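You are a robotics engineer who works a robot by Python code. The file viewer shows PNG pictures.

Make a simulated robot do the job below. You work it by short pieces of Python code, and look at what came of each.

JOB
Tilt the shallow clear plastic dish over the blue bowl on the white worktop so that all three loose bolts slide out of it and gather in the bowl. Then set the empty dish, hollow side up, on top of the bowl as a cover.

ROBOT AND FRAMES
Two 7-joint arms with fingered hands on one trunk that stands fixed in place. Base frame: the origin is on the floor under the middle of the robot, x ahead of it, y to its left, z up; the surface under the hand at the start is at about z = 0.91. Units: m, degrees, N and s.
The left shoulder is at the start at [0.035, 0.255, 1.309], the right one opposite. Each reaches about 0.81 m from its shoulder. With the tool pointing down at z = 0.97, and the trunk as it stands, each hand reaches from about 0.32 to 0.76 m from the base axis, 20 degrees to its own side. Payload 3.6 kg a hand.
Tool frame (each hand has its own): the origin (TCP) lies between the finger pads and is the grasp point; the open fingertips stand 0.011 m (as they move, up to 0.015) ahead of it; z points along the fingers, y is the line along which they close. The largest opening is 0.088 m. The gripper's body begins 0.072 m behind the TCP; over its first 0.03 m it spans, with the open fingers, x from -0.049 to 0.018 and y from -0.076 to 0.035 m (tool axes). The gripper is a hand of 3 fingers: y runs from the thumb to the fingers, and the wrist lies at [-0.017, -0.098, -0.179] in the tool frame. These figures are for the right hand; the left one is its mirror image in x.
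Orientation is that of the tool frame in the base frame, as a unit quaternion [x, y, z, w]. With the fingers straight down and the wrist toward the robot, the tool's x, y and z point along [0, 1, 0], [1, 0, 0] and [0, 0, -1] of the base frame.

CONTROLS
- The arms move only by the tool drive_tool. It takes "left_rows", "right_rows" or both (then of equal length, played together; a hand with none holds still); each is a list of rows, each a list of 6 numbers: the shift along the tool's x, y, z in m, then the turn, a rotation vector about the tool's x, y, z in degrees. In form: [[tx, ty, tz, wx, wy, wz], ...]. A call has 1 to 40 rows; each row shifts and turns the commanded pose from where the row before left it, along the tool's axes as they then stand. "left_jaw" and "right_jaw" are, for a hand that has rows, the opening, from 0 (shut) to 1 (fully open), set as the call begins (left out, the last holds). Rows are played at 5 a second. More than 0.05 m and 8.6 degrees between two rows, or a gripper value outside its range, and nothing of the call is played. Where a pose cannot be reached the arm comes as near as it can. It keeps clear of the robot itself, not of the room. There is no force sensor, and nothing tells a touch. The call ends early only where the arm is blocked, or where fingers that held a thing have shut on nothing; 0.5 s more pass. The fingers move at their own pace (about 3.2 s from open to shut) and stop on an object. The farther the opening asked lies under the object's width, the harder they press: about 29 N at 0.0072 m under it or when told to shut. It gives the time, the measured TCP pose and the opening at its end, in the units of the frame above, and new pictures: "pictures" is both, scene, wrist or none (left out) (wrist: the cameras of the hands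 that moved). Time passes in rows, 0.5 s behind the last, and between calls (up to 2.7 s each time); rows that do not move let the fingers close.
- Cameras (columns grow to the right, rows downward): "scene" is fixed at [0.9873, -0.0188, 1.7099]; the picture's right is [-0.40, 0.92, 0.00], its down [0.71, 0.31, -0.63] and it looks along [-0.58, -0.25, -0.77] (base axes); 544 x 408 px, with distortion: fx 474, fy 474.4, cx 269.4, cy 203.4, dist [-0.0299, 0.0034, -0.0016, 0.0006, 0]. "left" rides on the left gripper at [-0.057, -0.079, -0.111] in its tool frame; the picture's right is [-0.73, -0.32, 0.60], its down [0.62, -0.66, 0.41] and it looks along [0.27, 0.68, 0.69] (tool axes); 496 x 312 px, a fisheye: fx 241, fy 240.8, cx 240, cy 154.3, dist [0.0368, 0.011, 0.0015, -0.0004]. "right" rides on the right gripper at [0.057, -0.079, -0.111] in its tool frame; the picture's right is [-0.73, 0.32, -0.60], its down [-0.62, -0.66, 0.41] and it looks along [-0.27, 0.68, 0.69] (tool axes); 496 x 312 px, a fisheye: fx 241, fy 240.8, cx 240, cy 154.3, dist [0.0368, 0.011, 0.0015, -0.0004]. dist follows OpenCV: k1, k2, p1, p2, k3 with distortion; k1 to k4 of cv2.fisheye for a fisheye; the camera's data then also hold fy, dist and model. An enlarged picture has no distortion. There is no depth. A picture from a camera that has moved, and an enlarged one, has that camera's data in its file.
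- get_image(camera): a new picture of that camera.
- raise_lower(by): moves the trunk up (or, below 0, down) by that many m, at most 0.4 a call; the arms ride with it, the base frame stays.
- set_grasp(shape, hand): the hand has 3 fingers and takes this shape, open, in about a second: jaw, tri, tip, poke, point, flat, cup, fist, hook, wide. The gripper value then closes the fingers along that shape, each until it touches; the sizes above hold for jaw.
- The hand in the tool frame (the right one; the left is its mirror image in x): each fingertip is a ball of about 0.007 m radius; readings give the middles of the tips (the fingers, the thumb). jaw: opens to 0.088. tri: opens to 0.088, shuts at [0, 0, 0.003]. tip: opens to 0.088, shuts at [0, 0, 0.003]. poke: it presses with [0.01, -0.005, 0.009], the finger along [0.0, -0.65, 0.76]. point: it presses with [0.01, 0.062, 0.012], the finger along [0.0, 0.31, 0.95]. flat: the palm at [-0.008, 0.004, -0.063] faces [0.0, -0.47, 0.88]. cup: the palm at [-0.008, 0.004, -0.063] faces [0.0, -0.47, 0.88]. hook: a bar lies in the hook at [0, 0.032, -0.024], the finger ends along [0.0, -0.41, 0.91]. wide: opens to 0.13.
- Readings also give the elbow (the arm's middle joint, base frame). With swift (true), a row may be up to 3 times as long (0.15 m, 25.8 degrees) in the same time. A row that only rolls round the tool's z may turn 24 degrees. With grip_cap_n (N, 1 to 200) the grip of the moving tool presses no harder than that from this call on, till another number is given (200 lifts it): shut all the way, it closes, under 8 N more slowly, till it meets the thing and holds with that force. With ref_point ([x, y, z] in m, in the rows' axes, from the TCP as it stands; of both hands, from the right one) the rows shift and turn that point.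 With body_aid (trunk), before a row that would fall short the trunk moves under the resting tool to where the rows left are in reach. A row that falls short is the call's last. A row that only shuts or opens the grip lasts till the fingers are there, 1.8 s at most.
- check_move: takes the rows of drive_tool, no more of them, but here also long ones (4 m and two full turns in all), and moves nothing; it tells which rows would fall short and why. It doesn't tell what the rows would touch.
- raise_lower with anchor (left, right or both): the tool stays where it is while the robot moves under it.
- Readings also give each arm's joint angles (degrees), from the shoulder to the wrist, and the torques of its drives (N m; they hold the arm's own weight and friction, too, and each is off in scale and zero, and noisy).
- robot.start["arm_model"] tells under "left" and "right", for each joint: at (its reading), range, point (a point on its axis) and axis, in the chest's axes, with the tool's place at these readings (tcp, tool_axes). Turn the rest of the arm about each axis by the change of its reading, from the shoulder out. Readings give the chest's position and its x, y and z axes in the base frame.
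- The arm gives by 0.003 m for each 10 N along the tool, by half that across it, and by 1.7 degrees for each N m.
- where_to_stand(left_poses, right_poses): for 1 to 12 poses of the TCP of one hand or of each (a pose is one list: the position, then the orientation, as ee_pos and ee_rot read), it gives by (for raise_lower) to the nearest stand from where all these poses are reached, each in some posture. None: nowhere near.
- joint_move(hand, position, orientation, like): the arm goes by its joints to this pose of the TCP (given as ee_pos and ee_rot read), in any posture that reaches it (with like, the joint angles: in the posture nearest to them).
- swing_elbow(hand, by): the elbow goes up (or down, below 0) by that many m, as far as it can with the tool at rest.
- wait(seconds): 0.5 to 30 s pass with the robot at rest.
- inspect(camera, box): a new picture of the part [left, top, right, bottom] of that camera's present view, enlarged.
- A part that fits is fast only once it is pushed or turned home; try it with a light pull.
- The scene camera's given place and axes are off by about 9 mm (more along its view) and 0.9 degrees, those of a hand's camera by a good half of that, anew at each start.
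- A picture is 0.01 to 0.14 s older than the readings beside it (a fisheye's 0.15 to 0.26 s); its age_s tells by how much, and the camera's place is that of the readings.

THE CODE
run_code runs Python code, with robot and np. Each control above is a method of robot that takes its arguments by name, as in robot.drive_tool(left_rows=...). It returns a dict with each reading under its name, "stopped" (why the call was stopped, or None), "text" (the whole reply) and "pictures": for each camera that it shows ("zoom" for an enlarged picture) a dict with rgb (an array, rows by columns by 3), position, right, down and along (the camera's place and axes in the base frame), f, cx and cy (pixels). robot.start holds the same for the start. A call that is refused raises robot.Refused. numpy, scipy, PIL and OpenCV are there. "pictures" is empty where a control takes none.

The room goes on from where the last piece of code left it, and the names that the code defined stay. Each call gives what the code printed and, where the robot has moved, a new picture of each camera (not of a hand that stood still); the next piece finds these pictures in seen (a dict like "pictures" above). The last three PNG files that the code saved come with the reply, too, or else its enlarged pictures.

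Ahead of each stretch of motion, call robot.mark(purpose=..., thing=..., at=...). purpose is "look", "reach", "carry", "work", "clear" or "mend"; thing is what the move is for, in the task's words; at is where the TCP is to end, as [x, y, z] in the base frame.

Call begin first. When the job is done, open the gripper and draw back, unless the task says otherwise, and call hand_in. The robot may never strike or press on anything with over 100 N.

Request:
begin()

```text
The code runs in /workdir/runs/start0.
time_s: 0.0
left_ee_pos: [0.4124, -0.0423, 1.2839]
left_ee_rot: [0.706, 0.708, 0.0, -0.002]
left_opening: 0.0877
left_shape: jaw
left_fingertips: [[-0.0102, 0.0509, 0.0031], [0.0103, 0.0512, 0.0024], [0.0002, -0.0512, 0.0014]]
left_joint angles: [98.0, 2.3, -66.3, 102.6, 61.0, -115.4, 87.0]
left_joint torques: [13.47, 0.49, 3.43, -1.27, -0.43, 0.02, 0.14]
left_elbow: [0.3441, 0.2411, 1.351]
right_ee_pos: [0.4071, -0.3556, 1.272]
right_ee_rot: [0.707, 0.707, 0.0, 0.0]
right_opening: 0.0878
right_shape: jaw
right_fingertips: [[0.0102, 0.0512, 0.0037], [-0.0098, 0.0511, 0.0029], [-0.0003, -0.0512, 0.0008]]
right_joint angles: [63.1, 68.2, -23.1, 125.3, 74.7, -103.1, 42.3]
right_joint torques: [7.28, 3.6, 4.39, -1.23, -0.35, 0.41, 0.15]
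right_elbow: [0.1609, -0.5403, 1.2711]
trunk travel left (down, up): [-0.451, 0.307]
chest position: [0.0183, -0.0009, 1.3081]
chest axes: [[0.9991, 0.0005, -0.0426], [-0.0004, 1.0, 0.0013], [0.0426, -0.0013, 0.9991]]
at 0 s; pictures: scene, right, left
```

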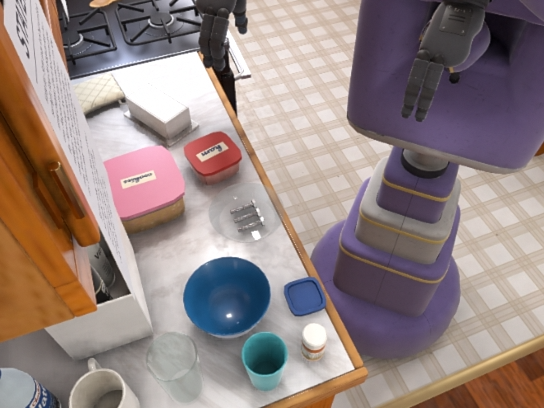

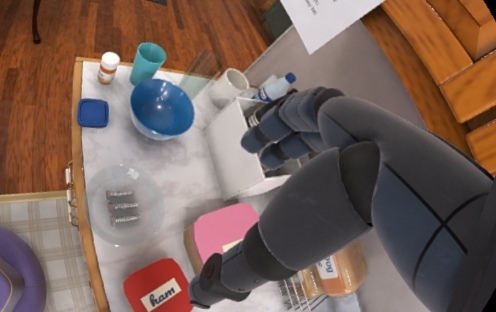

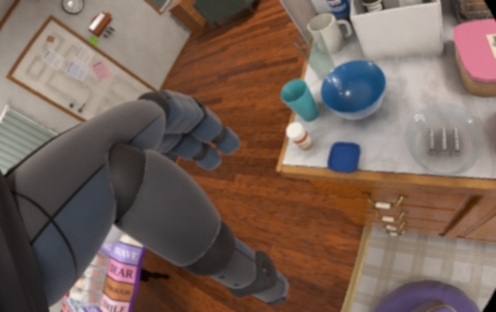

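```python
import json
from PIL import Image
S=robot.start
print(S.keys())
for k,p in S['pictures'].items():
    print(k,{a:b for a,b in p.items() if a!='rgb'})
print(json.dumps(S['arm_model']))
z1=robot.inspect(camera='scene',box=[190,165,300,260])
z2=robot.inspect(camera='scene',box=[165,240,295,350])
z3=robot.inspect(camera='right',box=[65,145,185,260])
for z in (z1,z2,z3):
    print({a:(b if a!='rgb' else b.shape) for a,b in z['pictures']['zoom'].items()})
```

```text
dict_keys(['stopped', 'text', 'time_s', 'left_ee_pos', 'left_ee_rot', 'left_opening', 'left_shape', 'left_fingertips', 'left_joint angles', 'left_joint torques', 'left_elbow', 'right_ee_pos', 'right_ee_rot', 'right_opening', 'right_shape', 'right_fingertips', 'right_joint angles', 'right_joint torques', 'right_elbow', 'trunk travel left (down, up)', 'chest position', 'chest axes', 'pictures', 'arm_model'])
scene {'position': array([ 0.9873, -0.0188,  1.7099]), 'right': array([-0.3995,  0.9167,  0.    ]), 'down': array([ 0.7101,  0.3095, -0.6324]), 'along': array([-0.5797, -0.2527, -0.7746]), 'f': 474.0, 'cx': 269.4, 'cy': 203.4, 'fy': 474.4, 'dist': array([-0.0299,  0.0034, -0.0016,  0.0006,  0.    ]), 'model': 'radial', 'age_s': 0.12}
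right {'position': array([ 0.3283, -0.2991,  1.3843]), 'right': array([ 0.3203, -0.7345,  0.5983]), 'down': array([-0.6654, -0.624 , -0.4097]), 'along': array([ 0.6742, -0.2669, -0.6886]), 'f': 241.0, 'cx': 240.0, 'cy': 154.3, 'fy': 240.8, 'dist': array([ 0.0368,  0.011 ,  0.0015, -0.0004]), 'model': 'fisheye', 'age_s': 0.172}
left {'position': array([ 0.333 , -0.1007,  1.3938]), 'right': array([-0.318 , -0.735 , -0.5988]), 'down': array([-0.667 ,  0.6223, -0.4097]), 'along': array([ 0.6738,  0.2691, -0.6882]), 'f': 241.0, 'cx': 240.0, 'cy': 154.3, 'fy': 240.8, 'dist': array([ 0.0368,  0.011 ,  0.0015, -0.0004]), 'model': 'fisheye', 'age_s': 0.227}
{"left": {"at": [97.99, 2.3, -66.33, 102.64, 61.05, -115.45, 86.98], "range": [[-66.0, 170.0], [-23.0, 147.0], [-147.0, 147.0], [2.0, 144.0], [-164.0, 164.0], [-115.0, 115.0], [-172.0, 172.0]], "point": [[0.0165, 0.1883, 0.0005], [0.0165, 0.2563, 0.0004], [0.1091, 0.2601, 0.0136], [0.3245, 0.2422, 0.0563], [0.3308, 0.1545, 0.0964], [0.2845, -0.022, 0.1675], [0.3195, -0.0221, 0.1251]], "axis": [[-0.0001, -1.0, 0.0013], [-0.1416, 0.0013, 0.9899], [-0.9891, -0.0403, -0.1415], [0.1457, -0.4023, -0.9038], [0.2364, 0.9013, -0.3631], [-0.7701, -0.0541, -0.6356], [-0.6366, 0.0009, 0.7712]], "slides": [false, false, false, false, false, false, false], "tcp": [0.3901, -0.039, -0.0069], "tool_axes": [[-0.0006, 1.0, -0.0016], [0.999, 0.0006, 0.0443], [0.0443, -0.0016, -0.999]]}, "right": {"at": [63.14, 68.18, -23.12, 125.28, 74.73, -103.1, 42.25], "range": [[-66.0, 170.0], [-23.0, 147.0], [-147.0, 147.0], [2.0, 144.0], [-164.0, 164.0], [-115.0, 115.0], [-172.0, 172.0]], "point": [[0.0165, -0.1849, 0.001], [0.0165, -0.2529, 0.0011], [0.0476, -0.3398, -0.0145], [0.1416, -0.5384, -0.0315], [0.1999, -0.4975, 0.0339], [0.2805, -0.369, 0.1578],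 [0.3155, -0.3691, 0.1154]], "axis": [[-0.0001, -1.0, 0.0013], [-0.4495, -0.0011, -0.8933], [0.332, -0.9286, -0.1659], [-0.5862, -0.3409, 0.735], [0.4115, 0.6562, 0.6325], [0.5189, -0.7392, 0.4293], [0.6365, -0.0012, -0.7713]], "slides": [false, false, false, false, false, false, false], "tcp": [0.3861, -0.3525, -0.0167], "tool_axes": [[-0.0003, 1.0, -0.0018], [0.999, 0.0004, 0.0441], [0.0441, -0.0018, -0.999]]}}
{'position': array([ 0.9873, -0.0188,  1.7099]), 'right': array([-0.3995,  0.9167,  0.    ]), 'down': array([ 0.7101,  0.3095, -0.6324]), 'along': array([-0.5797, -0.2527, -0.7746]), 'f': 2041.6, 'cx': 377.3, 'cy': 165.3, 'age_s': 0.12, 'rgb': (410, 544, 3)}
{'position': array([ 0.9873, -0.0188,  1.7099]), 'right': array([-0.3995,  0.9167,  0.    ]), 'down': array([ 0.7101,  0.3095, -0.6324]), 'along': array([-0.5797, -0.2527, -0.7746]), 'f': 1751.3, 'cx': 418.5, 'cy': -135.2, 'age_s': 0.12, 'rgb': (410, 544, 3)}
{'position': array([ 0.3283, -0.2991,  1.3843]), 'right': array([ 0.3203, -0.7345,  0.5983]), 'down': array([-0.6654, -0.624 , -0.4097]), 'along': array([ 0.6742, -0.2669, -0.6886]), 'f': 716.9, 'cx': 662.1, 'cy': 64.1, 'age_s': 0.172, 'rgb': (496, 496, 3)}
at 0 s; pictures: 002_zoom.png, 003_zoom.png, 004_zoom.png
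```

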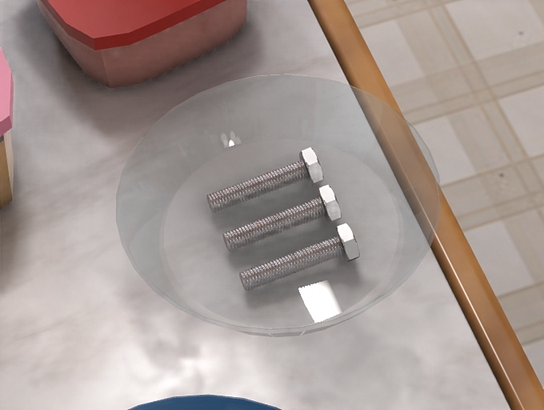

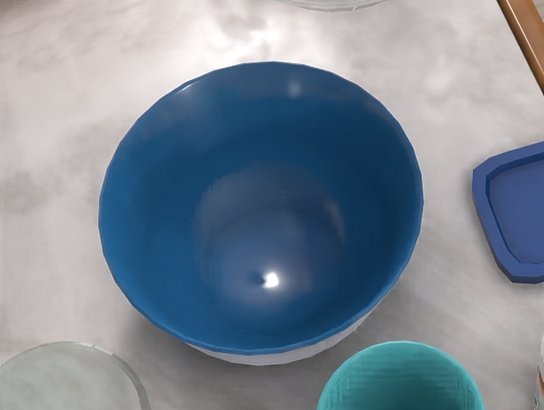

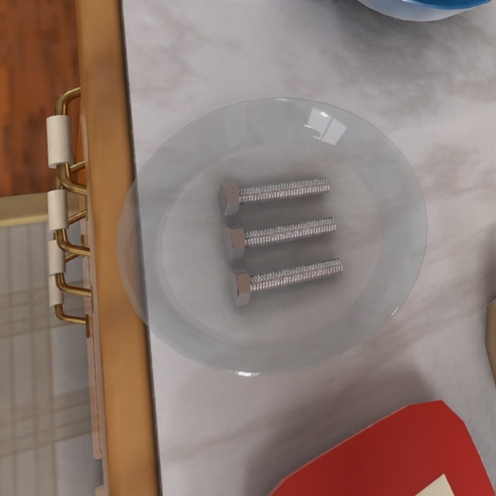

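```python
z4=robot.inspect(camera='left',box=[392,88,496,192])
z5=robot.inspect(camera='left',box=[305,45,400,135])
z6=robot.inspect(camera='right',box=[115,65,205,155])
for z in (z4,z5,z6):
    print({a:(b if a!='rgb' else b.shape) for a,b in z['pictures']['zoom'].items()})
```

```text
{'position': array([ 0.333 , -0.1007,  1.3938]), 'right': array([-0.318 , -0.735 , -0.5988]), 'down': array([-0.667 ,  0.6223, -0.4097]), 'along': array([ 0.6738,  0.2691, -0.6882]), 'f': 529.5, 'cx': -379.4, 'cy': 298.2, 'age_s': 0.227, 'rgb': (496, 496, 3)}
{'position': array([ 0.333 , -0.1007,  1.3938]), 'right': array([-0.318 , -0.735 , -0.5988]), 'down': array([-0.667 ,  0.6223, -0.4097]), 'along': array([ 0.6738,  0.2691, -0.6882]), 'f': 909.4, 'cx': -251.5, 'cy': 540.6, 'age_s': 0.227, 'rgb': (496, 496, 3)}
{'position': array([ 0.3283, -0.2991,  1.3843]), 'right': array([ 0.3203, -0.7345,  0.5983]), 'down': array([-0.6654, -0.624 , -0.4097]), 'along': array([ 0.6742, -0.2669, -0.6886]), 'f': 1118.8, 'cx': 659.6, 'cy': 482.0, 'age_s': 0.172, 'rgb': (496, 496, 3)}
at 0 s; pictures: 005_zoom.png, 006_zoom.png, 007_zoom.png
```

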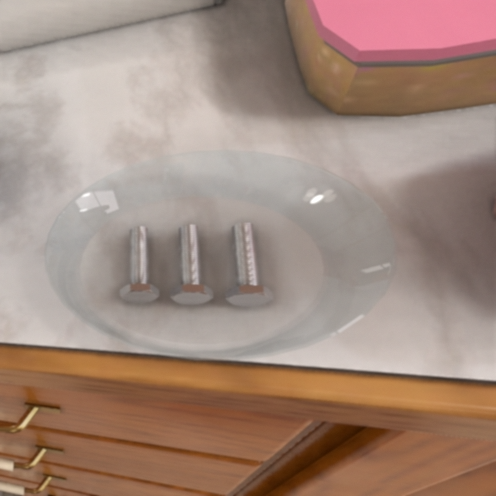

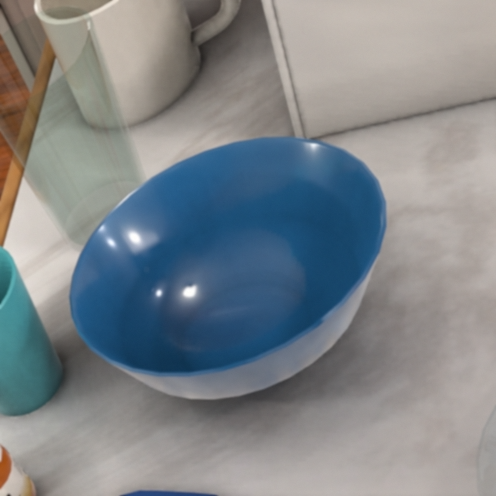

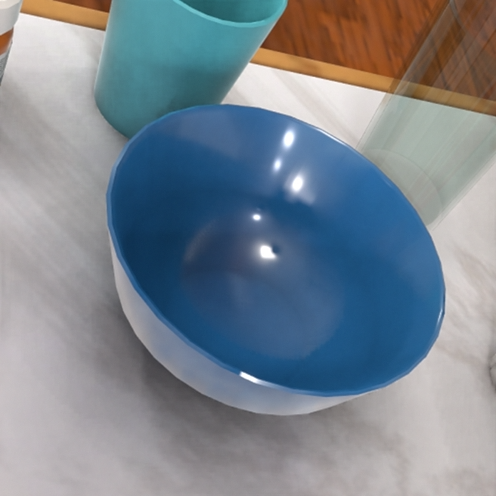

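```python
from scipy.optimize import least_squares
from scipy.spatial.transform import Rotation as Rot
import cv2
Z=lambda z:z['pictures']['zoom']
def ray(c,u,v):
    if 'model' in c:
        K=np.array([[c['f'],0,c['cx']],[0,c['fy'],c['cy']],[0,0,1]])
        p=np.array([[[u,v]]],float)
        q=(cv2.fisheye.undistortPoints(p,K,np.array(c['dist'])) if c['model']=='fisheye' else cv2.undistortPoints(p,K,np.array(c['dist'])))[0,0]
    else: q=[(u-c['cx'])/c['f'],(v-c['cy'])/c['f']]
    d=np.array(c['along'])+q[0]*np.array(c['right'])+q[1]*np.array(c['down'])
    return np.array(c['position']),d/np.linalg.norm(d)
def onz(c,u,v,z):
    o,d=ray(c,u,v); return o+d*(z-o[2])/d[2]
def proj(c,P):
    P=np.atleast_2d(P)-c['position']
    X=np.stack([P@c['right'],P@c['down'],P@c['along']],1)
    if 'model' in c:
        K=np.array([[c['f'],0,c['cx']],[0,c['fy'],c['cy']],[0,0,1]])
        if c['model']=='fisheye': return cv2.fisheye.projectPoints(X[None],np.zeros(3),np.zeros(3),K,np.array(c['dist']))[0][0]
        return cv2.projectPoints(X,np.zeros(3),np.zeros(3),K,np.array(c['dist']))[0][:,0]
    return np.stack([c['cx']+c['f']*X[:,0]/X[:,2],c['cy']+c['f']*X[:,1]/X[:,2]],1)
def tri(obs):
    A=np.zeros((3,3));b=np.zeros(3);rs=[ray(*o) for o in obs]
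    for o,d in rs:
        M=np.eye(3)-np.outer(d,d);A+=M;b+=M@o
    p=np.linalg.solve(A,b)
    return p,[round(float(np.linalg.norm(np.cross(p-o,d))),4) for o,d in rs]
def circ(P):
    A=np.c_[2*P[:,0],2*P[:,1],np.ones(len(P))];s=np.linalg.lstsq(A,(P[:,:2]**2).sum(1),rcond=None)[0]
    r=np.sqrt(s[2]+s[0]**2+s[1]**2);return np.array([s[0],s[1],r,np.std(np.linalg.norm(P[:,:2]-s[:2],axis=1))])
np.set_printoptions(precision=4,suppress=True,linewidth=150)
dish=[(Z(z1),[(117,207),(130,160),(170,112),(230,82),(283,74),(340,83),(395,113),(430,160),(440,205),(425,262),(380,310),(330,331),(285,336),(220,325),(160,290),(127,247)]),
(Z(z3),[(118,245),(130,185),(175,130),(230,103),(285,97),(340,107),(395,145),(422,195),(427,230),(412,285),(375,330),(310,366),(250,375),(195,362),(145,325)]),
(Z(z4),[(44,255),(60,210),(110,175),(170,156),(230,150),(300,162),(360,195),(395,250),(380,300),(340,333),(280,353),(210,360),(140,350),(80,315)])]
bowl=[(Z(z2),[(99,215),(112,155),(150,105),(190,79),(235,65),(275,61),(330,72),(380,102),(412,145),(424,200),(415,245),(385,295),(340,331),(300,348),(255,355),(200,346),(155,323),(115,277)]),
(Z(z6),[(107,200),(120,155),(160,118),(215,104),(280,113),(340,140),(400,188),(435,245),(446,300),(432,350),(395,383),(330,396),(260,383),(190,343),(135,285),(112,240)]),
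(Z(z5),[(69,300),(80,255),(115,210),(170,168),(230,143),(290,137),(340,149),(378,183),(387,215),(375,265),(325,322),(260,357),(200,373),(160,375),(110,363),(80,337)])]
for name,D,zs in (('dish',dish,np.arange(.91,.965,.01)),('bowl',bowl,np.arange(.96,1.015,.01))):
    for z in zs:
        print(name,round(z,3),*[circ(np.array([onz(c,u,v,z) for u,v in pts])) for c,pts in D])
# bolt tips and heads
for a,b,c in (((211,202),(341,265),(244,224)),((227,241),(335,224),(189,226)),((244,281),(329,185),(139,227)),((312,165),(240,287),(249,294)),((330,202),(234,242),(192,293)),((347,241),(230,198),(140,292))):
    print(tri([(Z(z1),*a),(Z(z3),*b),(Z(z4),*c)]), tri([(Z(z3),*b),(Z(z4),*c)]))
```

```text
dish 0.91 [ 0.4277 -0.3153  0.0816  0.0015] [ 0.4844 -0.3098  0.0839  0.0006] [ 0.4787 -0.3184  0.082   0.001 ]
dish 0.92 [ 0.4347 -0.3116  0.0806  0.0015] [ 0.4812 -0.3095  0.0822  0.0006] [ 0.4757 -0.3139  0.0803  0.001 ]
dish 0.93 [ 0.4417 -0.3079  0.0796  0.0015] [ 0.4779 -0.3093  0.0804  0.0006] [ 0.4727 -0.3094  0.0786  0.001 ]
dish 0.94 [ 0.4487 -0.3042  0.0785  0.0015] [ 0.4746 -0.3091  0.0786  0.0006] [ 0.4697 -0.3049  0.0769  0.001 ]
dish 0.95 [ 0.4557 -0.3005  0.0775  0.0015] [ 0.4713 -0.3089  0.0769  0.0005] [ 0.4667 -0.3004  0.0753  0.0009]
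dish 0.96 [ 0.4627 -0.2968  0.0765  0.0014] [ 0.468  -0.3086  0.0751  0.0005] [ 0.4637 -0.2959  0.0736  0.0009]
bowl 0.96 [ 0.6451 -0.2499  0.0778  0.0004] [ 0.7054 -0.2428  0.0806  0.0004] [ 0.6948 -0.2523  0.0783  0.0009]
bowl 0.97 [ 0.6497 -0.2468  0.0767  0.0004] [ 0.6965 -0.2441  0.0787  0.0004] [ 0.6865 -0.2488  0.0765  0.0009]
bowl 0.98 [ 0.6543 -0.2437  0.0757  0.0003] [ 0.6876 -0.2455  0.0768  0.0004] [ 0.6781 -0.2453  0.0747  0.0009]
bowl 0.99 [ 0.6588 -0.2406  0.0747  0.0003] [ 0.6787 -0.2468  0.0749  0.0004] [ 0.6698 -0.2418  0.0729  0.0008]
bowl 1.0 [ 0.6634 -0.2376  0.0736  0.0003] [ 0.6698 -0.2481  0.073   0.0004] [ 0.6615 -0.2383  0.0711  0.0008]
bowl 1.01 [ 0.668  -0.2345  0.0726  0.0003] [ 0.6609 -0.2494  0.0711  0.0004] [ 0.6531 -0.2348  0.0693  0.0008]
(array([ 0.4672, -0.3377,  0.9405]), [0.0049, 0.0087, 0.0045]) (array([ 0.478 , -0.3488,  0.9101]), [0.0026, 0.0026])
(array([ 0.4847, -0.3208,  0.9398]), [0.0051, 0.0089, 0.0044]) (array([ 0.4965, -0.3308,  0.9099]), [0.0027, 0.0027])
(array([ 0.5022, -0.304 ,  0.9393]), [0.0056, 0.009, 0.0039]) (array([ 0.5148, -0.313 ,  0.9103]), [0.0024, 0.0024])
(array([ 0.4303, -0.3016,  0.9439]), [0.0053, 0.0087, 0.0045]) (array([ 0.4388, -0.3105,  0.9131]), [0.0019, 0.0019])
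(array([ 0.4472, -0.2845,  0.9436]), [0.0054, 0.0087, 0.0041]) (array([ 0.4565, -0.2921,  0.9143]), [0.0019, 0.0019])
(array([ 0.4648, -0.2678,  0.9428]), [0.0054, 0.0087, 0.0039]) (array([ 0.4748, -0.2743,  0.9145]), [0.0023, 0.0023])
at 0 s; pictures: none, as the robot has not moved
```

```python
def enh(c,name,lo=110,hi=200,s=2):
    a=c['rgb'].astype(float)
    a=cv2.GaussianBlur(a,(0,0),0.8)
    a=np.clip((a-lo)/(hi-lo),0,1)*255
    Image.fromarray(a.astype(np.uint8)).resize((a.shape[1]*s,a.shape[0]*s),Image.BICUBIC).save(name)
enh(Z(z1),'a.png',120,200);enh(Z(z3),'b.png',110,180);enh(Z(z4),'c.png',130,210)
```

```text
at 0 s; pictures: a.png, b.png, c.png
```

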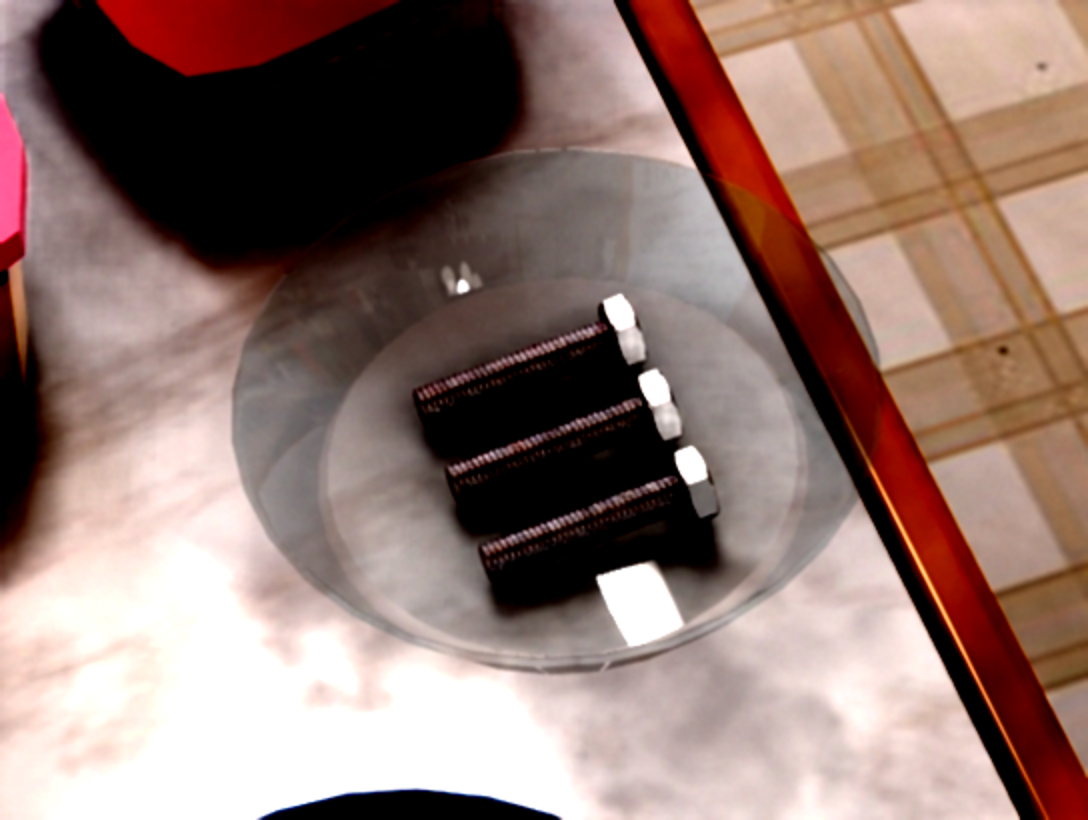

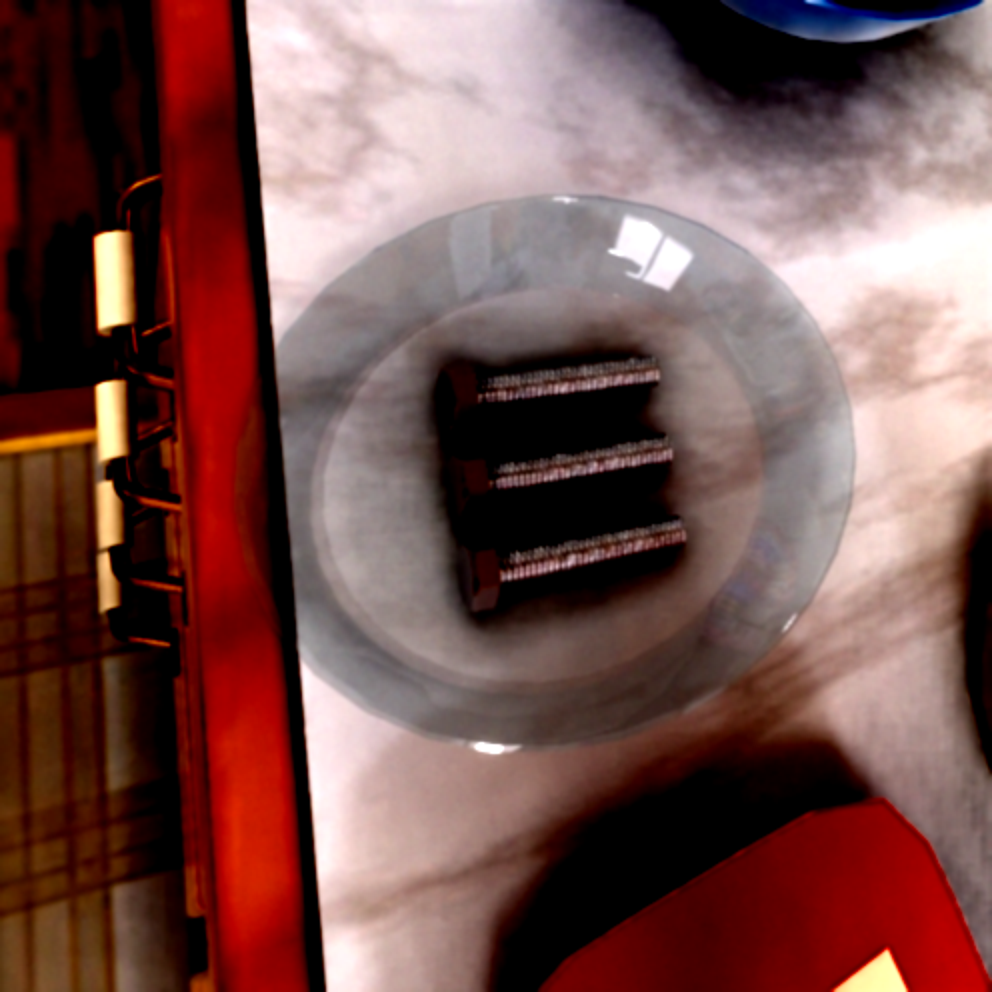

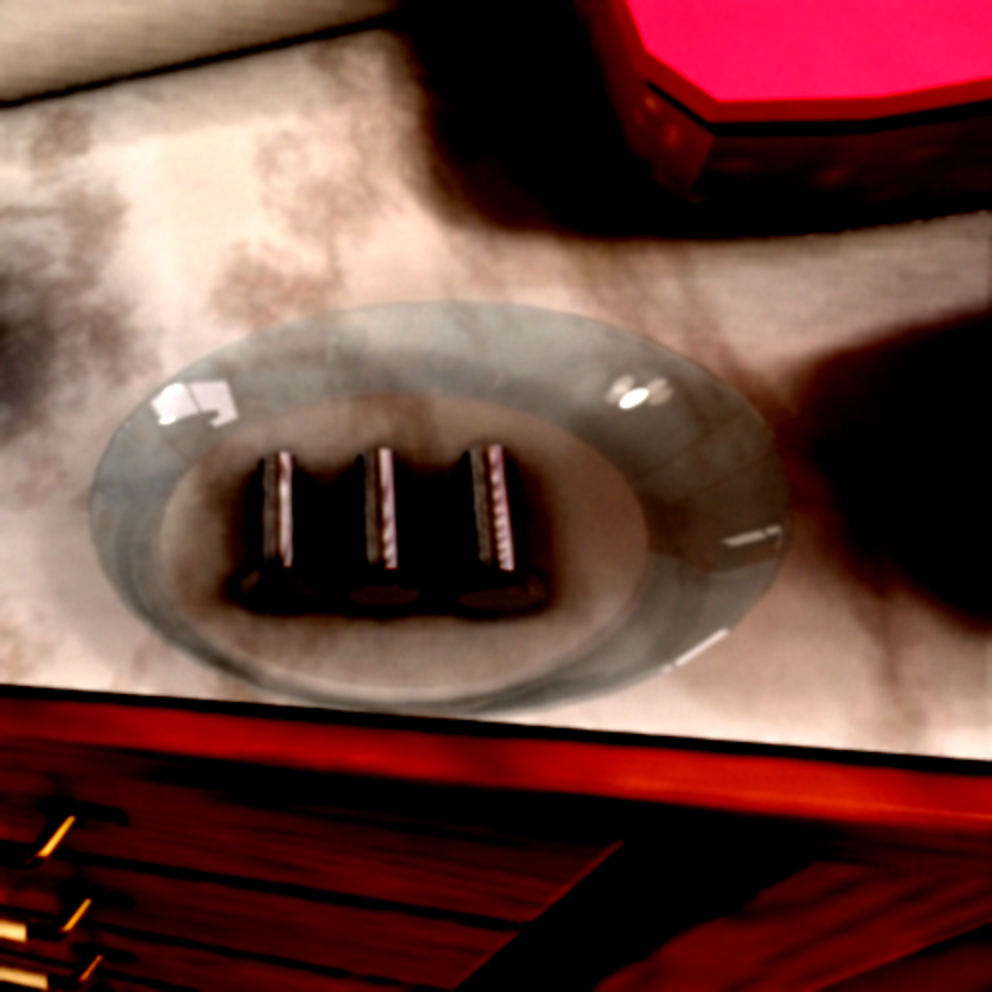

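```python
floorc=[(Z(z1),np.array([(322,480),(345,385),(420,318),(490,287),(565,277),(660,287),(740,335),(790,405),(803,480),(775,560),(700,622),(570,655),(440,632),(355,565)])/2),
(Z(z3),np.array([(312,510),(335,420),(400,340),(470,300),(560,288),(640,300),(710,350),(755,430),(763,490),(740,570),(680,640),(600,680),(510,692),(420,670),(345,605)])/2),
(Z(z4),np.array([(160,545),(185,475),(250,420),(330,397),(410,391),(500,404),(580,440),(635,495),(645,550),(610,620),(540,675),(420,700),(300,688),(210,635)])/2)]
print('floor',*[circ(np.array([onz(c,u,v,.911) for u,v in pts])) for c,pts in floorc])
z7=robot.inspect(camera='scene',box=[270,270,380,395])
z8=robot.inspect(camera='right',box=[55,45,140,135])
z9=robot.inspect(camera='left',box=[270,105,370,195])
for n,z in zip('abc',(z7,z8,z9)):
    a=Z(z)['rgb'];Image.fromarray(a).resize((a.shape[1]*2,a.shape[0]*2),Image.BICUBIC).save(n+'.png')
```

```text
floor [ 0.4458 -0.3062  0.0591  0.0006] [ 0.4737 -0.3105  0.0599  0.0004] [ 0.4697 -0.305   0.0587  0.0012]
at 0 s; pictures: a.png, b.png, c.png
```

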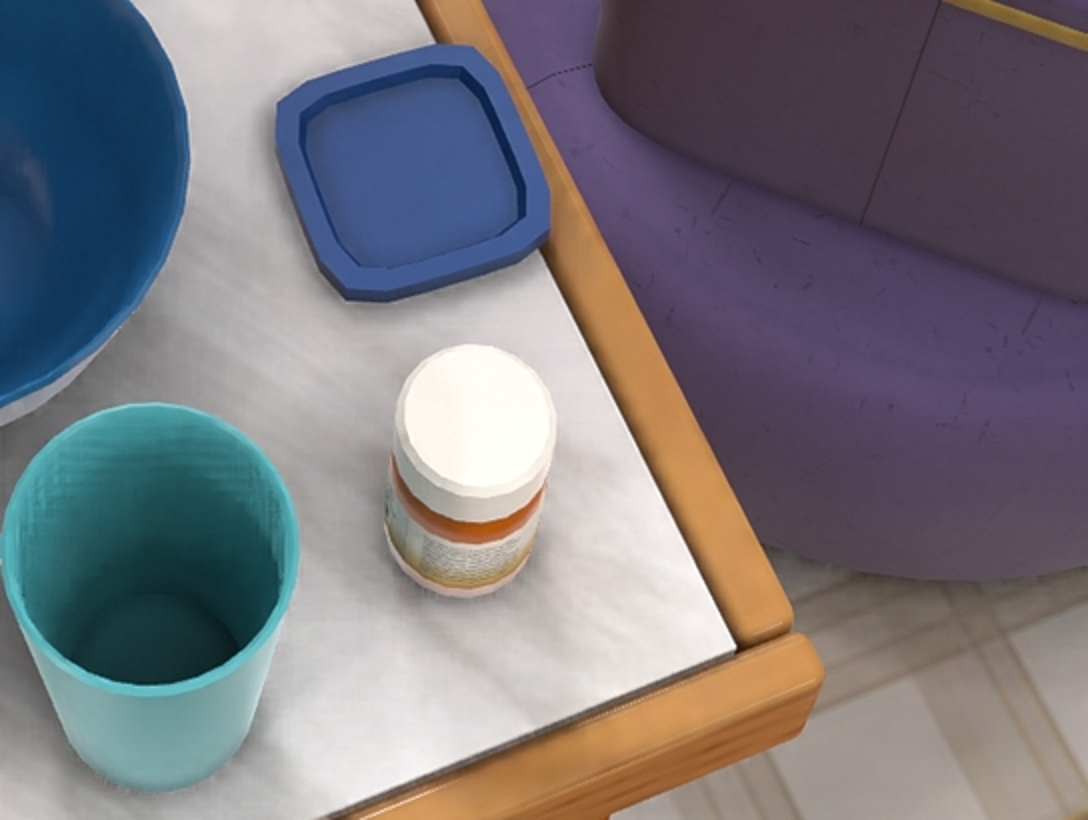

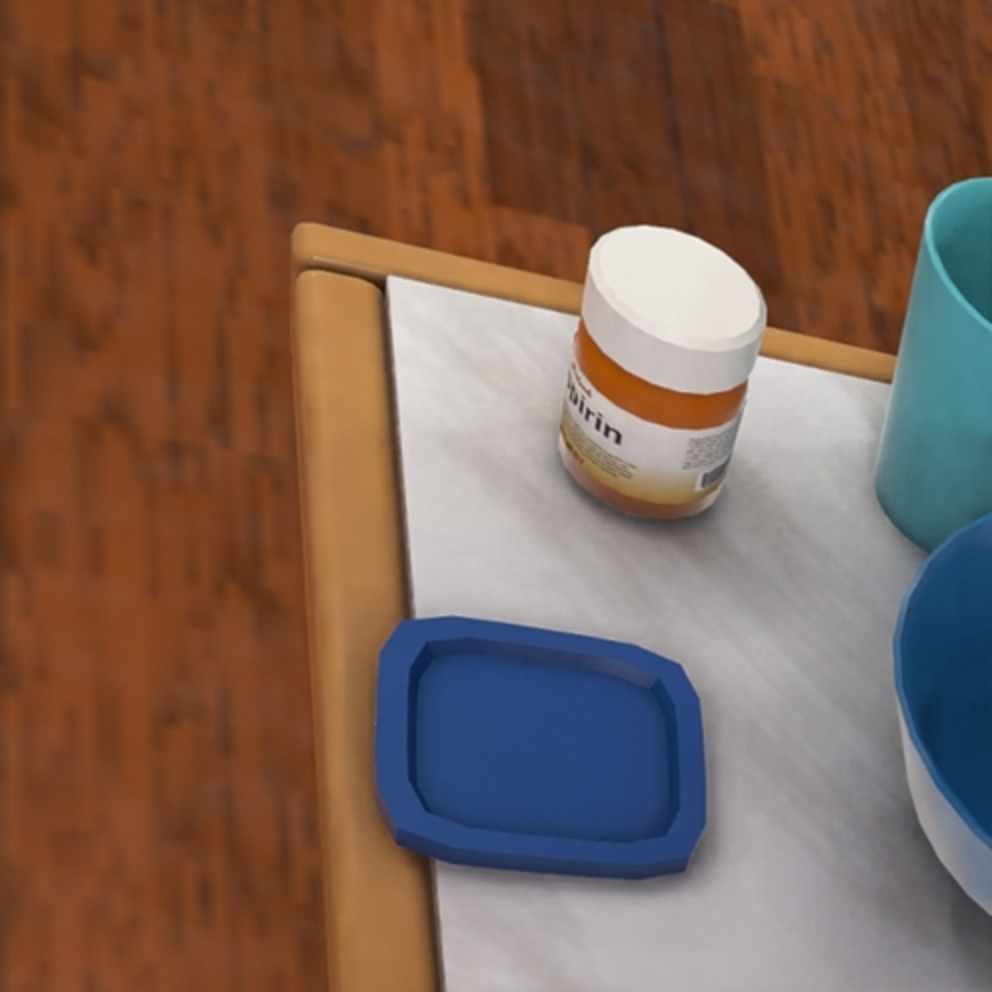

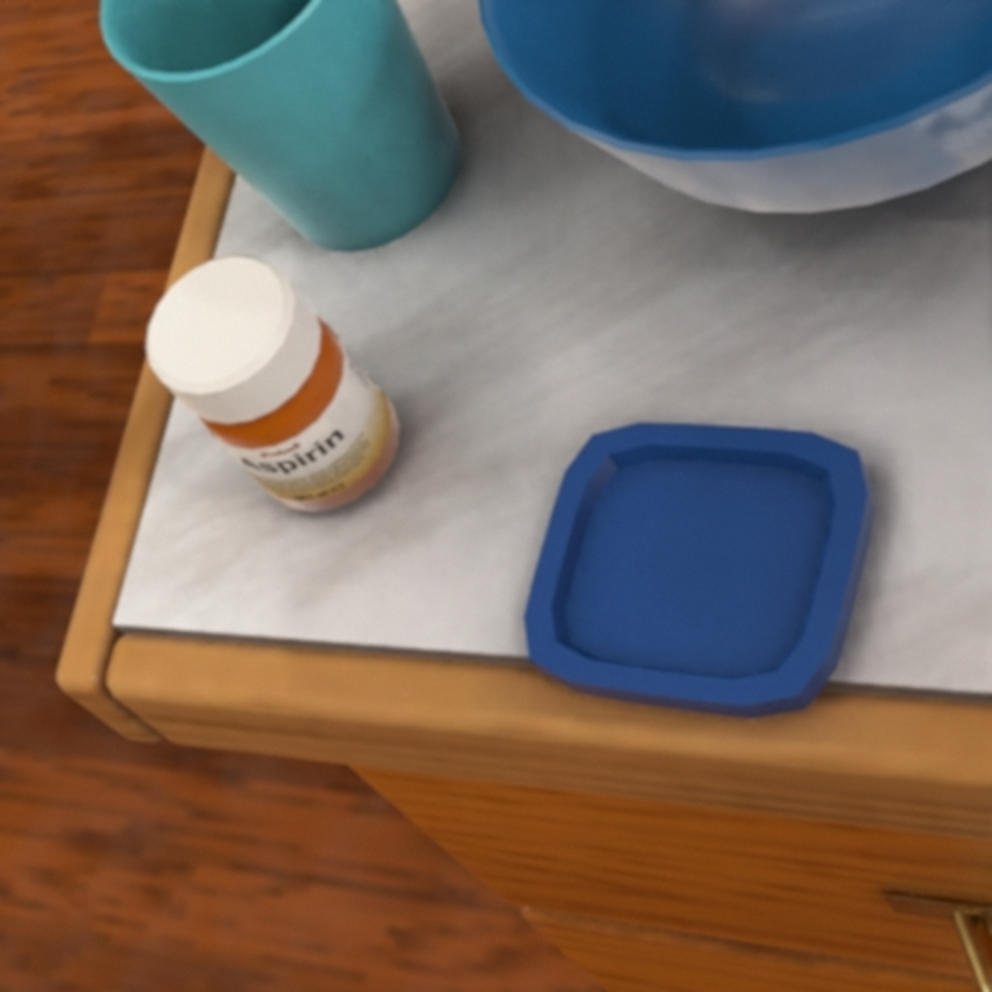

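```python
def tips(r,h):
    R=Rot.from_quat(r[h+'_ee_rot']);return np.array(r[h+'_ee_pos'])+R.apply(np.array(r[h+'_fingertips']))
def show(c,name,pts=(),lines=(),s=2):
    a=cv2.resize(c['rgb'],None,fx=s,fy=s,interpolation=cv2.INTER_CUBIC).copy()
    for p in pts:
        u=proj(c,p)[0];cv2.circle(a,(int((u[0]+.5)*s),int((u[1]+.5)*s)),3,(255,0,0),-1)
    for L in lines:
        u=((proj(c,L)+.5)*s).astype(np.int32);cv2.polylines(a,[u],False,(0,255,0),1,cv2.LINE_AA)
    Image.fromarray(a).save(name)
z10=robot.inspect(camera='scene',box=[170,0,280,85])
z11=robot.inspect(camera='scene',box=[370,10,510,130])
show(Z(z10),'a.png',tips(S,'right'));show(Z(z11),'b.png',tips(S,'left'));show(S['pictures']['right'],'c.png',tips(S,'right'))
print(proj(Z(z10),tips(S,'right'))*2,proj(Z(z11),tips(S,'left'))*2)
```

```text
[[425.9594 727.3295]
 [316.8275 693.1886]
 [645.9791 374.7852]] [[270.1006 763.694 ]
 [371.7962 788.814 ]
 [429.032  484.3119]]
at 0 s; pictures: a.png, b.png, c.png
```

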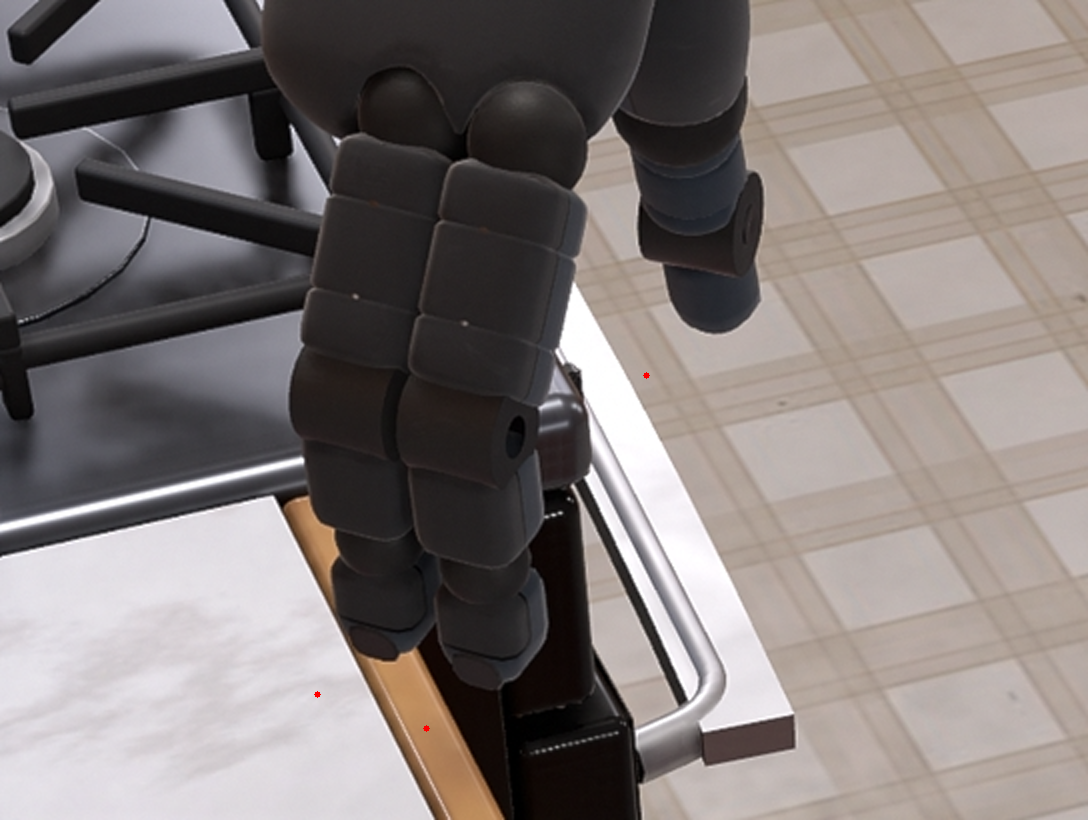

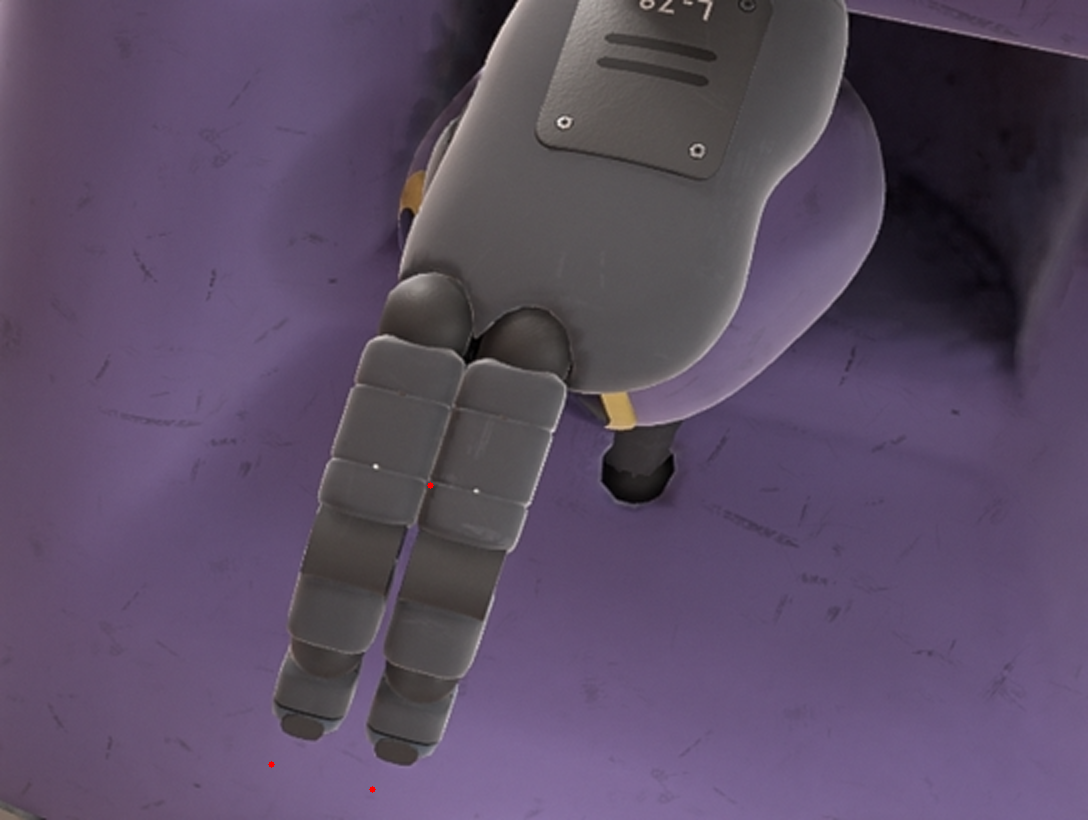

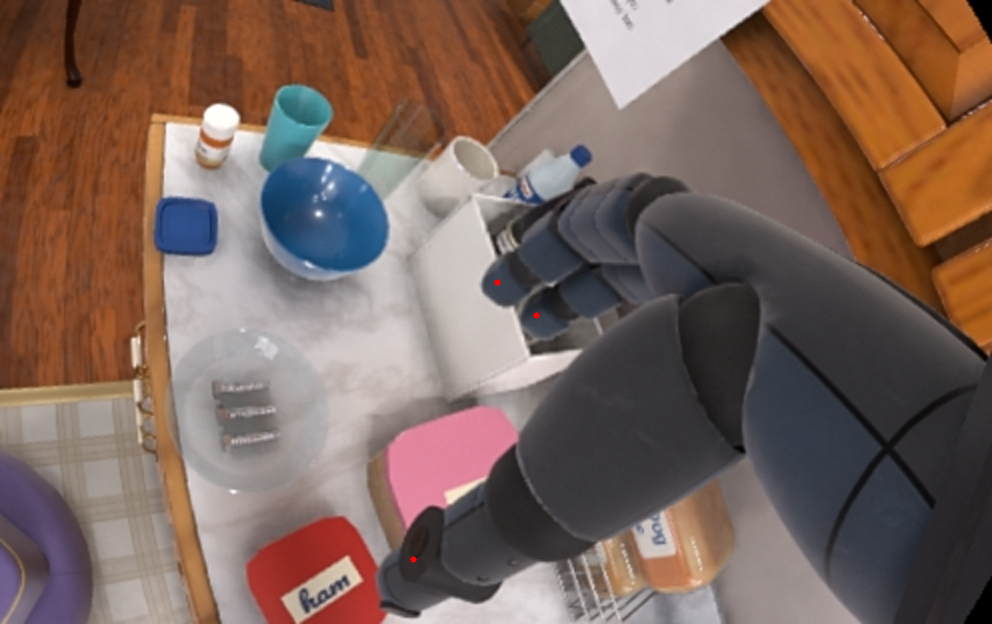

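```python
def corr(c,e):
    # e: shift (camera axes), rotvec (camera axes)
    M=np.stack([c['right'],c['down'],c['along']],1);d=dict(c)
    d['position']=np.array(c['position'])+M@e[:3];M2=M@Rot.from_rotvec(e[3:]).as_matrix()
    d['right'],d['down'],d['along']=M2.T;return d
h=lambda u,v:(u/2-.25,v/2-.25)
# observations: (camera idx, cam, u, v)
PT=[]
for a,b,c in (((211,202),(341,265),(244,224)),((227,241),(335,224),(189,226)),((244,281),(329,185),(139,227)),((312,165),(240,287),(249,294)),((330,202),(234,242),(192,293)),((347,241),(230,198),(140,292))):
    PT.append([(0,Z(z1),*a),(1,Z(z3),*b),(2,Z(z4),*c)])
for a,b,c in (((736,651),(387,276),(114,624)),((476,417),(677,285),(220,324))):
    PT.append([(0,Z(z7),*h(*a)),(1,Z(z8),*h(*b)),(2,Z(z9),*h(*c))])
tr,tl=tips(S,'right'),tips(S,'left')
KN=[(0,Z(z10),*h(493,640),tr[0],.0015),(0,Z(z10),*h(385,610),tr[1],.0015),(0,Z(z10),*h(714,292),tr[2],.0015),(0,Z(z11),*h(313,692),tl[0],.0015),(0,Z(z11),*h(408,717),tl[1],.0015),
 (1,S['pictures']['right'],*h(503,283),tr[0],.003),(1,S['pictures']['right'],*h(545,316),tr[1],.003)]
CI=[('dish',i,c,p) for i,(c,p) in enumerate(dish)]+[('bowl',i,c,p) for i,(c,p) in enumerate(bowl)]+[('floor',i,c,p) for i,(c,p) in enumerate(floorc)]
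def solve(zs=.003):
    def res(x):
        E=x[:18].reshape(3,6);zt,dx,dy,dr,dh,fr,bx,by,br,bz=x[18:28];P=x[28:].reshape(-1,3);r=[]
        for i,(sp,sr) in enumerate(((.009,.9),(.005,.5),(.005,.5))): r+=list(E[i,:3]/sp)+list(E[i,3:]/np.radians(sr))
        r.append((zt-.91)/zs)
        def rr(i,c,u,v,p,s):
            o,d=ray(corr(c,E[i]),u,v);return list(np.cross(p-o,d)/s)
        for k,obs in enumerate(PT):
            for o in obs:r+=rr(*o,P[k],.001 if k<6 else .0005)
        r.append((P[6,2]-zt)/.0005)
        for o in KN:r+=rr(*o)
        for n,i,c,pts in CI:
            cx,cy,R,z={'dish':(dx,dy,dr,zt+dh),'floor':(dx,dy,fr,zt+.001),'bowl':(bx,by,br,bz)}[n];cc=corr(c,E[i])
            r+=[(np.linalg.norm(onz(cc,u,v,z)[:2]-[cx,cy])-R)/.001 for u,v in pts]
        return np.array(r)
    x0=np.r_[np.zeros(18),.91,.473,-.308,.079,.028,.06,.675,-.244,.075,.99,np.concatenate([tri([o[1:] for o in obs])[0] for obs in PT])]
    s=least_squares(res,x0,x_scale=.01);sd=np.sqrt(np.diag(np.linalg.inv(s.jac.T@s.jac)))
    E=s.x[:18].reshape(3,6);print('cost',s.cost,len(s.fun));print(np.c_[E[:,:3]*1000,np.degrees(E[:,3:])]);print('zt,dx,dy,dr,dh,fr,bx,by,br,bz\n',s.x[18:28],'\n',sd[18:28]);print(s.x[28:].reshape(-1,3))
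    return E,s.x[18:28]
E,G=solve();solve(.05)
z12=robot.inspect(camera='right',box=[170,110,330,312])
show(corr(Z(z12),E[1]),'a.png',tr)
```

```text
cost 66.8723496605705 251
[[ -8.9597   3.4065 -10.5853  -1.0045  -0.1156  -0.006 ]
 [ -2.4315   0.4428   7.8703   0.2359  -0.4357   0.7568]
 [ -3.3303   0.3514   2.603    0.409   -0.1736  -0.2858]]
zt,dx,dy,dr,dh,fr,bx,by,br,bz
 [ 0.9121  0.4767 -0.3038  0.0775  0.0277  0.0586  0.6821 -0.2425  0.0746  0.9863] 
 [0.0021 0.0019 0.0014 0.0004 0.0005 0.0003 0.0018 0.0015 0.0003 0.0019]
[[ 0.4795 -0.3413  0.9211]
 [ 0.4976 -0.3238  0.9209]
 [ 0.5155 -0.3065  0.9209]
 [ 0.4414 -0.3041  0.9244]
 [ 0.4589 -0.2865  0.9246]
 [ 0.4769 -0.2692  0.9244]
 [ 0.6911 -0.0019  0.9119]
 [ 0.6896 -0.0798  0.9859]]
cost 66.39037821482538 251
[[-8.8822  3.5438 -9.5786 -0.9678 -0.1175 -0.0078]
 [-2.3922 -0.1732  8.1695  0.3005 -0.4103  0.7845]
 [-3.6848 -0.5237  2.8392  0.4196 -0.197  -0.2969]]
zt,dx,dy,dr,dh,fr,bx,by,br,bz
 [ 0.9141  0.4774 -0.3033  0.0773  0.0276  0.0584  0.6822 -0.2421  0.0744  0.988 ] 
 [0.003  0.002  0.0015 0.0004 0.0005 0.0004 0.0018 0.0015 0.0004 0.0026]
[[ 0.4801 -0.3406  0.923 ]
 [ 0.4981 -0.3233  0.9228]
 [ 0.5161 -0.306   0.9229]
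 [ 0.4422 -0.3036  0.9263]
 [ 0.4596 -0.286   0.9265]
 [ 0.4776 -0.2689  0.9263]
 [ 0.6912 -0.0024  0.9139]
 [ 0.6896 -0.0799  0.9876]]
at 0 s; pictures: a.png
```

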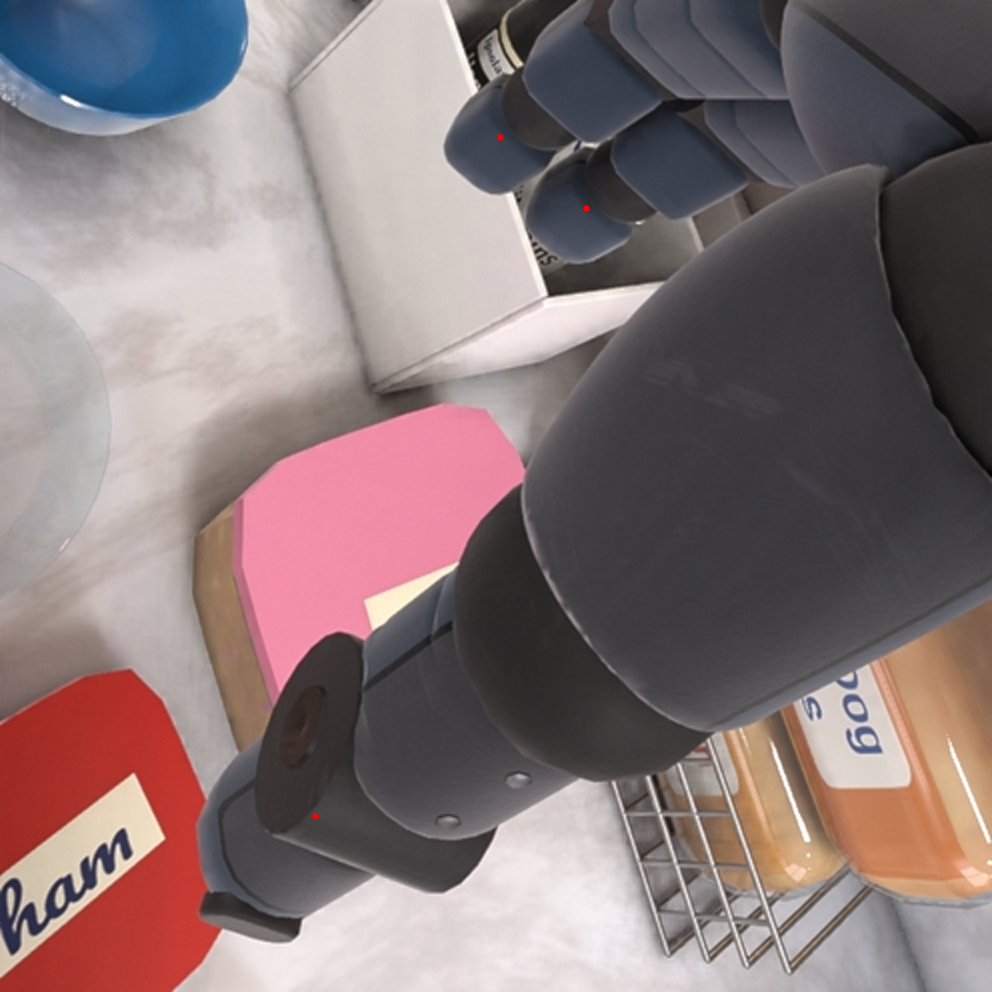

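```python
KN=KN[:5]+[(1,Z(z12),*h(497,137),tr[0],.0015),(1,Z(z12),*h(580,210),tr[1],.0015),(1,Z(z12),*h(265,845),tr[2],.0015)]
E,G=solve()
cs,cr,cl=[corr(S['pictures'][k],E[i]) for i,k in enumerate(('scene','right','left'))]
print('ham',tri([(cs,212,152),(cr,161,295)]))
print('teal',tri([(cs,264,353),(cr,151,52),(cl,293,90)]))
print('red corner',[onz(cs,u,v,.975) for u,v in ((242,157),(206,176),(184,148),(220,131))])
print('pink',tri([(cs,184,192),(cr,193,223)]),[onz(cs,u,v,.98) for u,v in ((184,192),(125,220),(165,147))])
print('white box',[onz(cs,u,v,.913) for u,v in ((153,334),(76,360))],[onz(cr,u,v,.913) for u,v in ((205,130),(224,200))],tri([(cs,131,293),(cr,236,97)]))
print('glass',tri([(cs,172,357),(cr,210,58)]), onz(cs,182,385,.913))
print('edge',[onz(cs,u,v,.913) for u,v in ((200,60),(250,160),(300,260),(355,367))])
z13=robot.inspect(camera='scene',box=[205,195,290,255])
enh(Z(z13),'a.png',130,240)
z14=robot.inspect(camera='right',box=[80,155,170,252])
enh(Z(z14),'b.png',100,200)
show(S['pictures']['scene'],'c.png')
```

```text
cost 70.23285636340168 254
[[ -6.8911   2.3015 -10.5585  -1.0954  -0.2899  -0.0035]
 [ -0.2047   0.1497   9.7724   0.2975  -0.6526   0.7044]
 [ -2.6702  -0.9691   2.8692   0.3235  -0.2429  -0.3585]]
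zt,dx,dy,dr,dh,fr,bx,by,br,bz
 [ 0.9125  0.4779 -0.3043  0.0774  0.0278  0.0586  0.6828 -0.2426  0.0745  0.9867] 
 [0.0019 0.0015 0.0012 0.0003 0.0005 0.0003 0.0016 0.0013 0.0003 0.0017]
[[ 0.4808 -0.3417  0.9215]
 [ 0.4987 -0.3243  0.9213]
 [ 0.5167 -0.3069  0.9214]
 [ 0.4427 -0.3047  0.9247]
 [ 0.4601 -0.287   0.925 ]
 [ 0.4781 -0.2698  0.9248]
 [ 0.6915 -0.0022  0.9123]
 [ 0.69   -0.08    0.9863]]
ham (array([ 0.3715, -0.439 ,  0.9575]), [0.001, 0.001])
teal (array([ 0.7605, -0.1363,  1.0146]), [0.0016, 0.0028, 0.0016])
red corner [array([ 0.3734, -0.364 ,  0.975 ]), array([ 0.4525, -0.4092,  0.975 ]), array([ 0.3996, -0.4927,  0.975 ]), array([ 0.3203, -0.445 ,  0.975 ])]
pink (array([ 0.511 , -0.4256,  0.9787]), [0.0017, 0.0017]) [array([ 0.5118, -0.4269,  0.98  ]), array([ 0.6186, -0.4964,  0.98  ]), array([ 0.4176, -0.5294,  0.98  ])]
white box [array([ 0.7753, -0.3497,  0.913 ]), array([ 0.8701, -0.4464,  0.913 ])] [array([ 0.7731, -0.3542,  0.913 ]), array([ 0.6343, -0.4864,  0.913 ])] (array([ 0.7733, -0.3533,  1.0609]), [0.0025, 0.0025])
glass (array([ 0.8327, -0.2471,  1.0548]), [0.0014, 0.0014]) [ 0.8321 -0.2573  0.913 ]
edge [array([ 0.0274, -0.6671,  0.913 ]), array([ 0.3224, -0.3714,  0.913 ]), array([ 0.5273, -0.1662,  0.913 ]), array([ 0.6874, -0.0026,  0.913 ])]
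at 0 s; pictures: a.png, b.png, c.png
```

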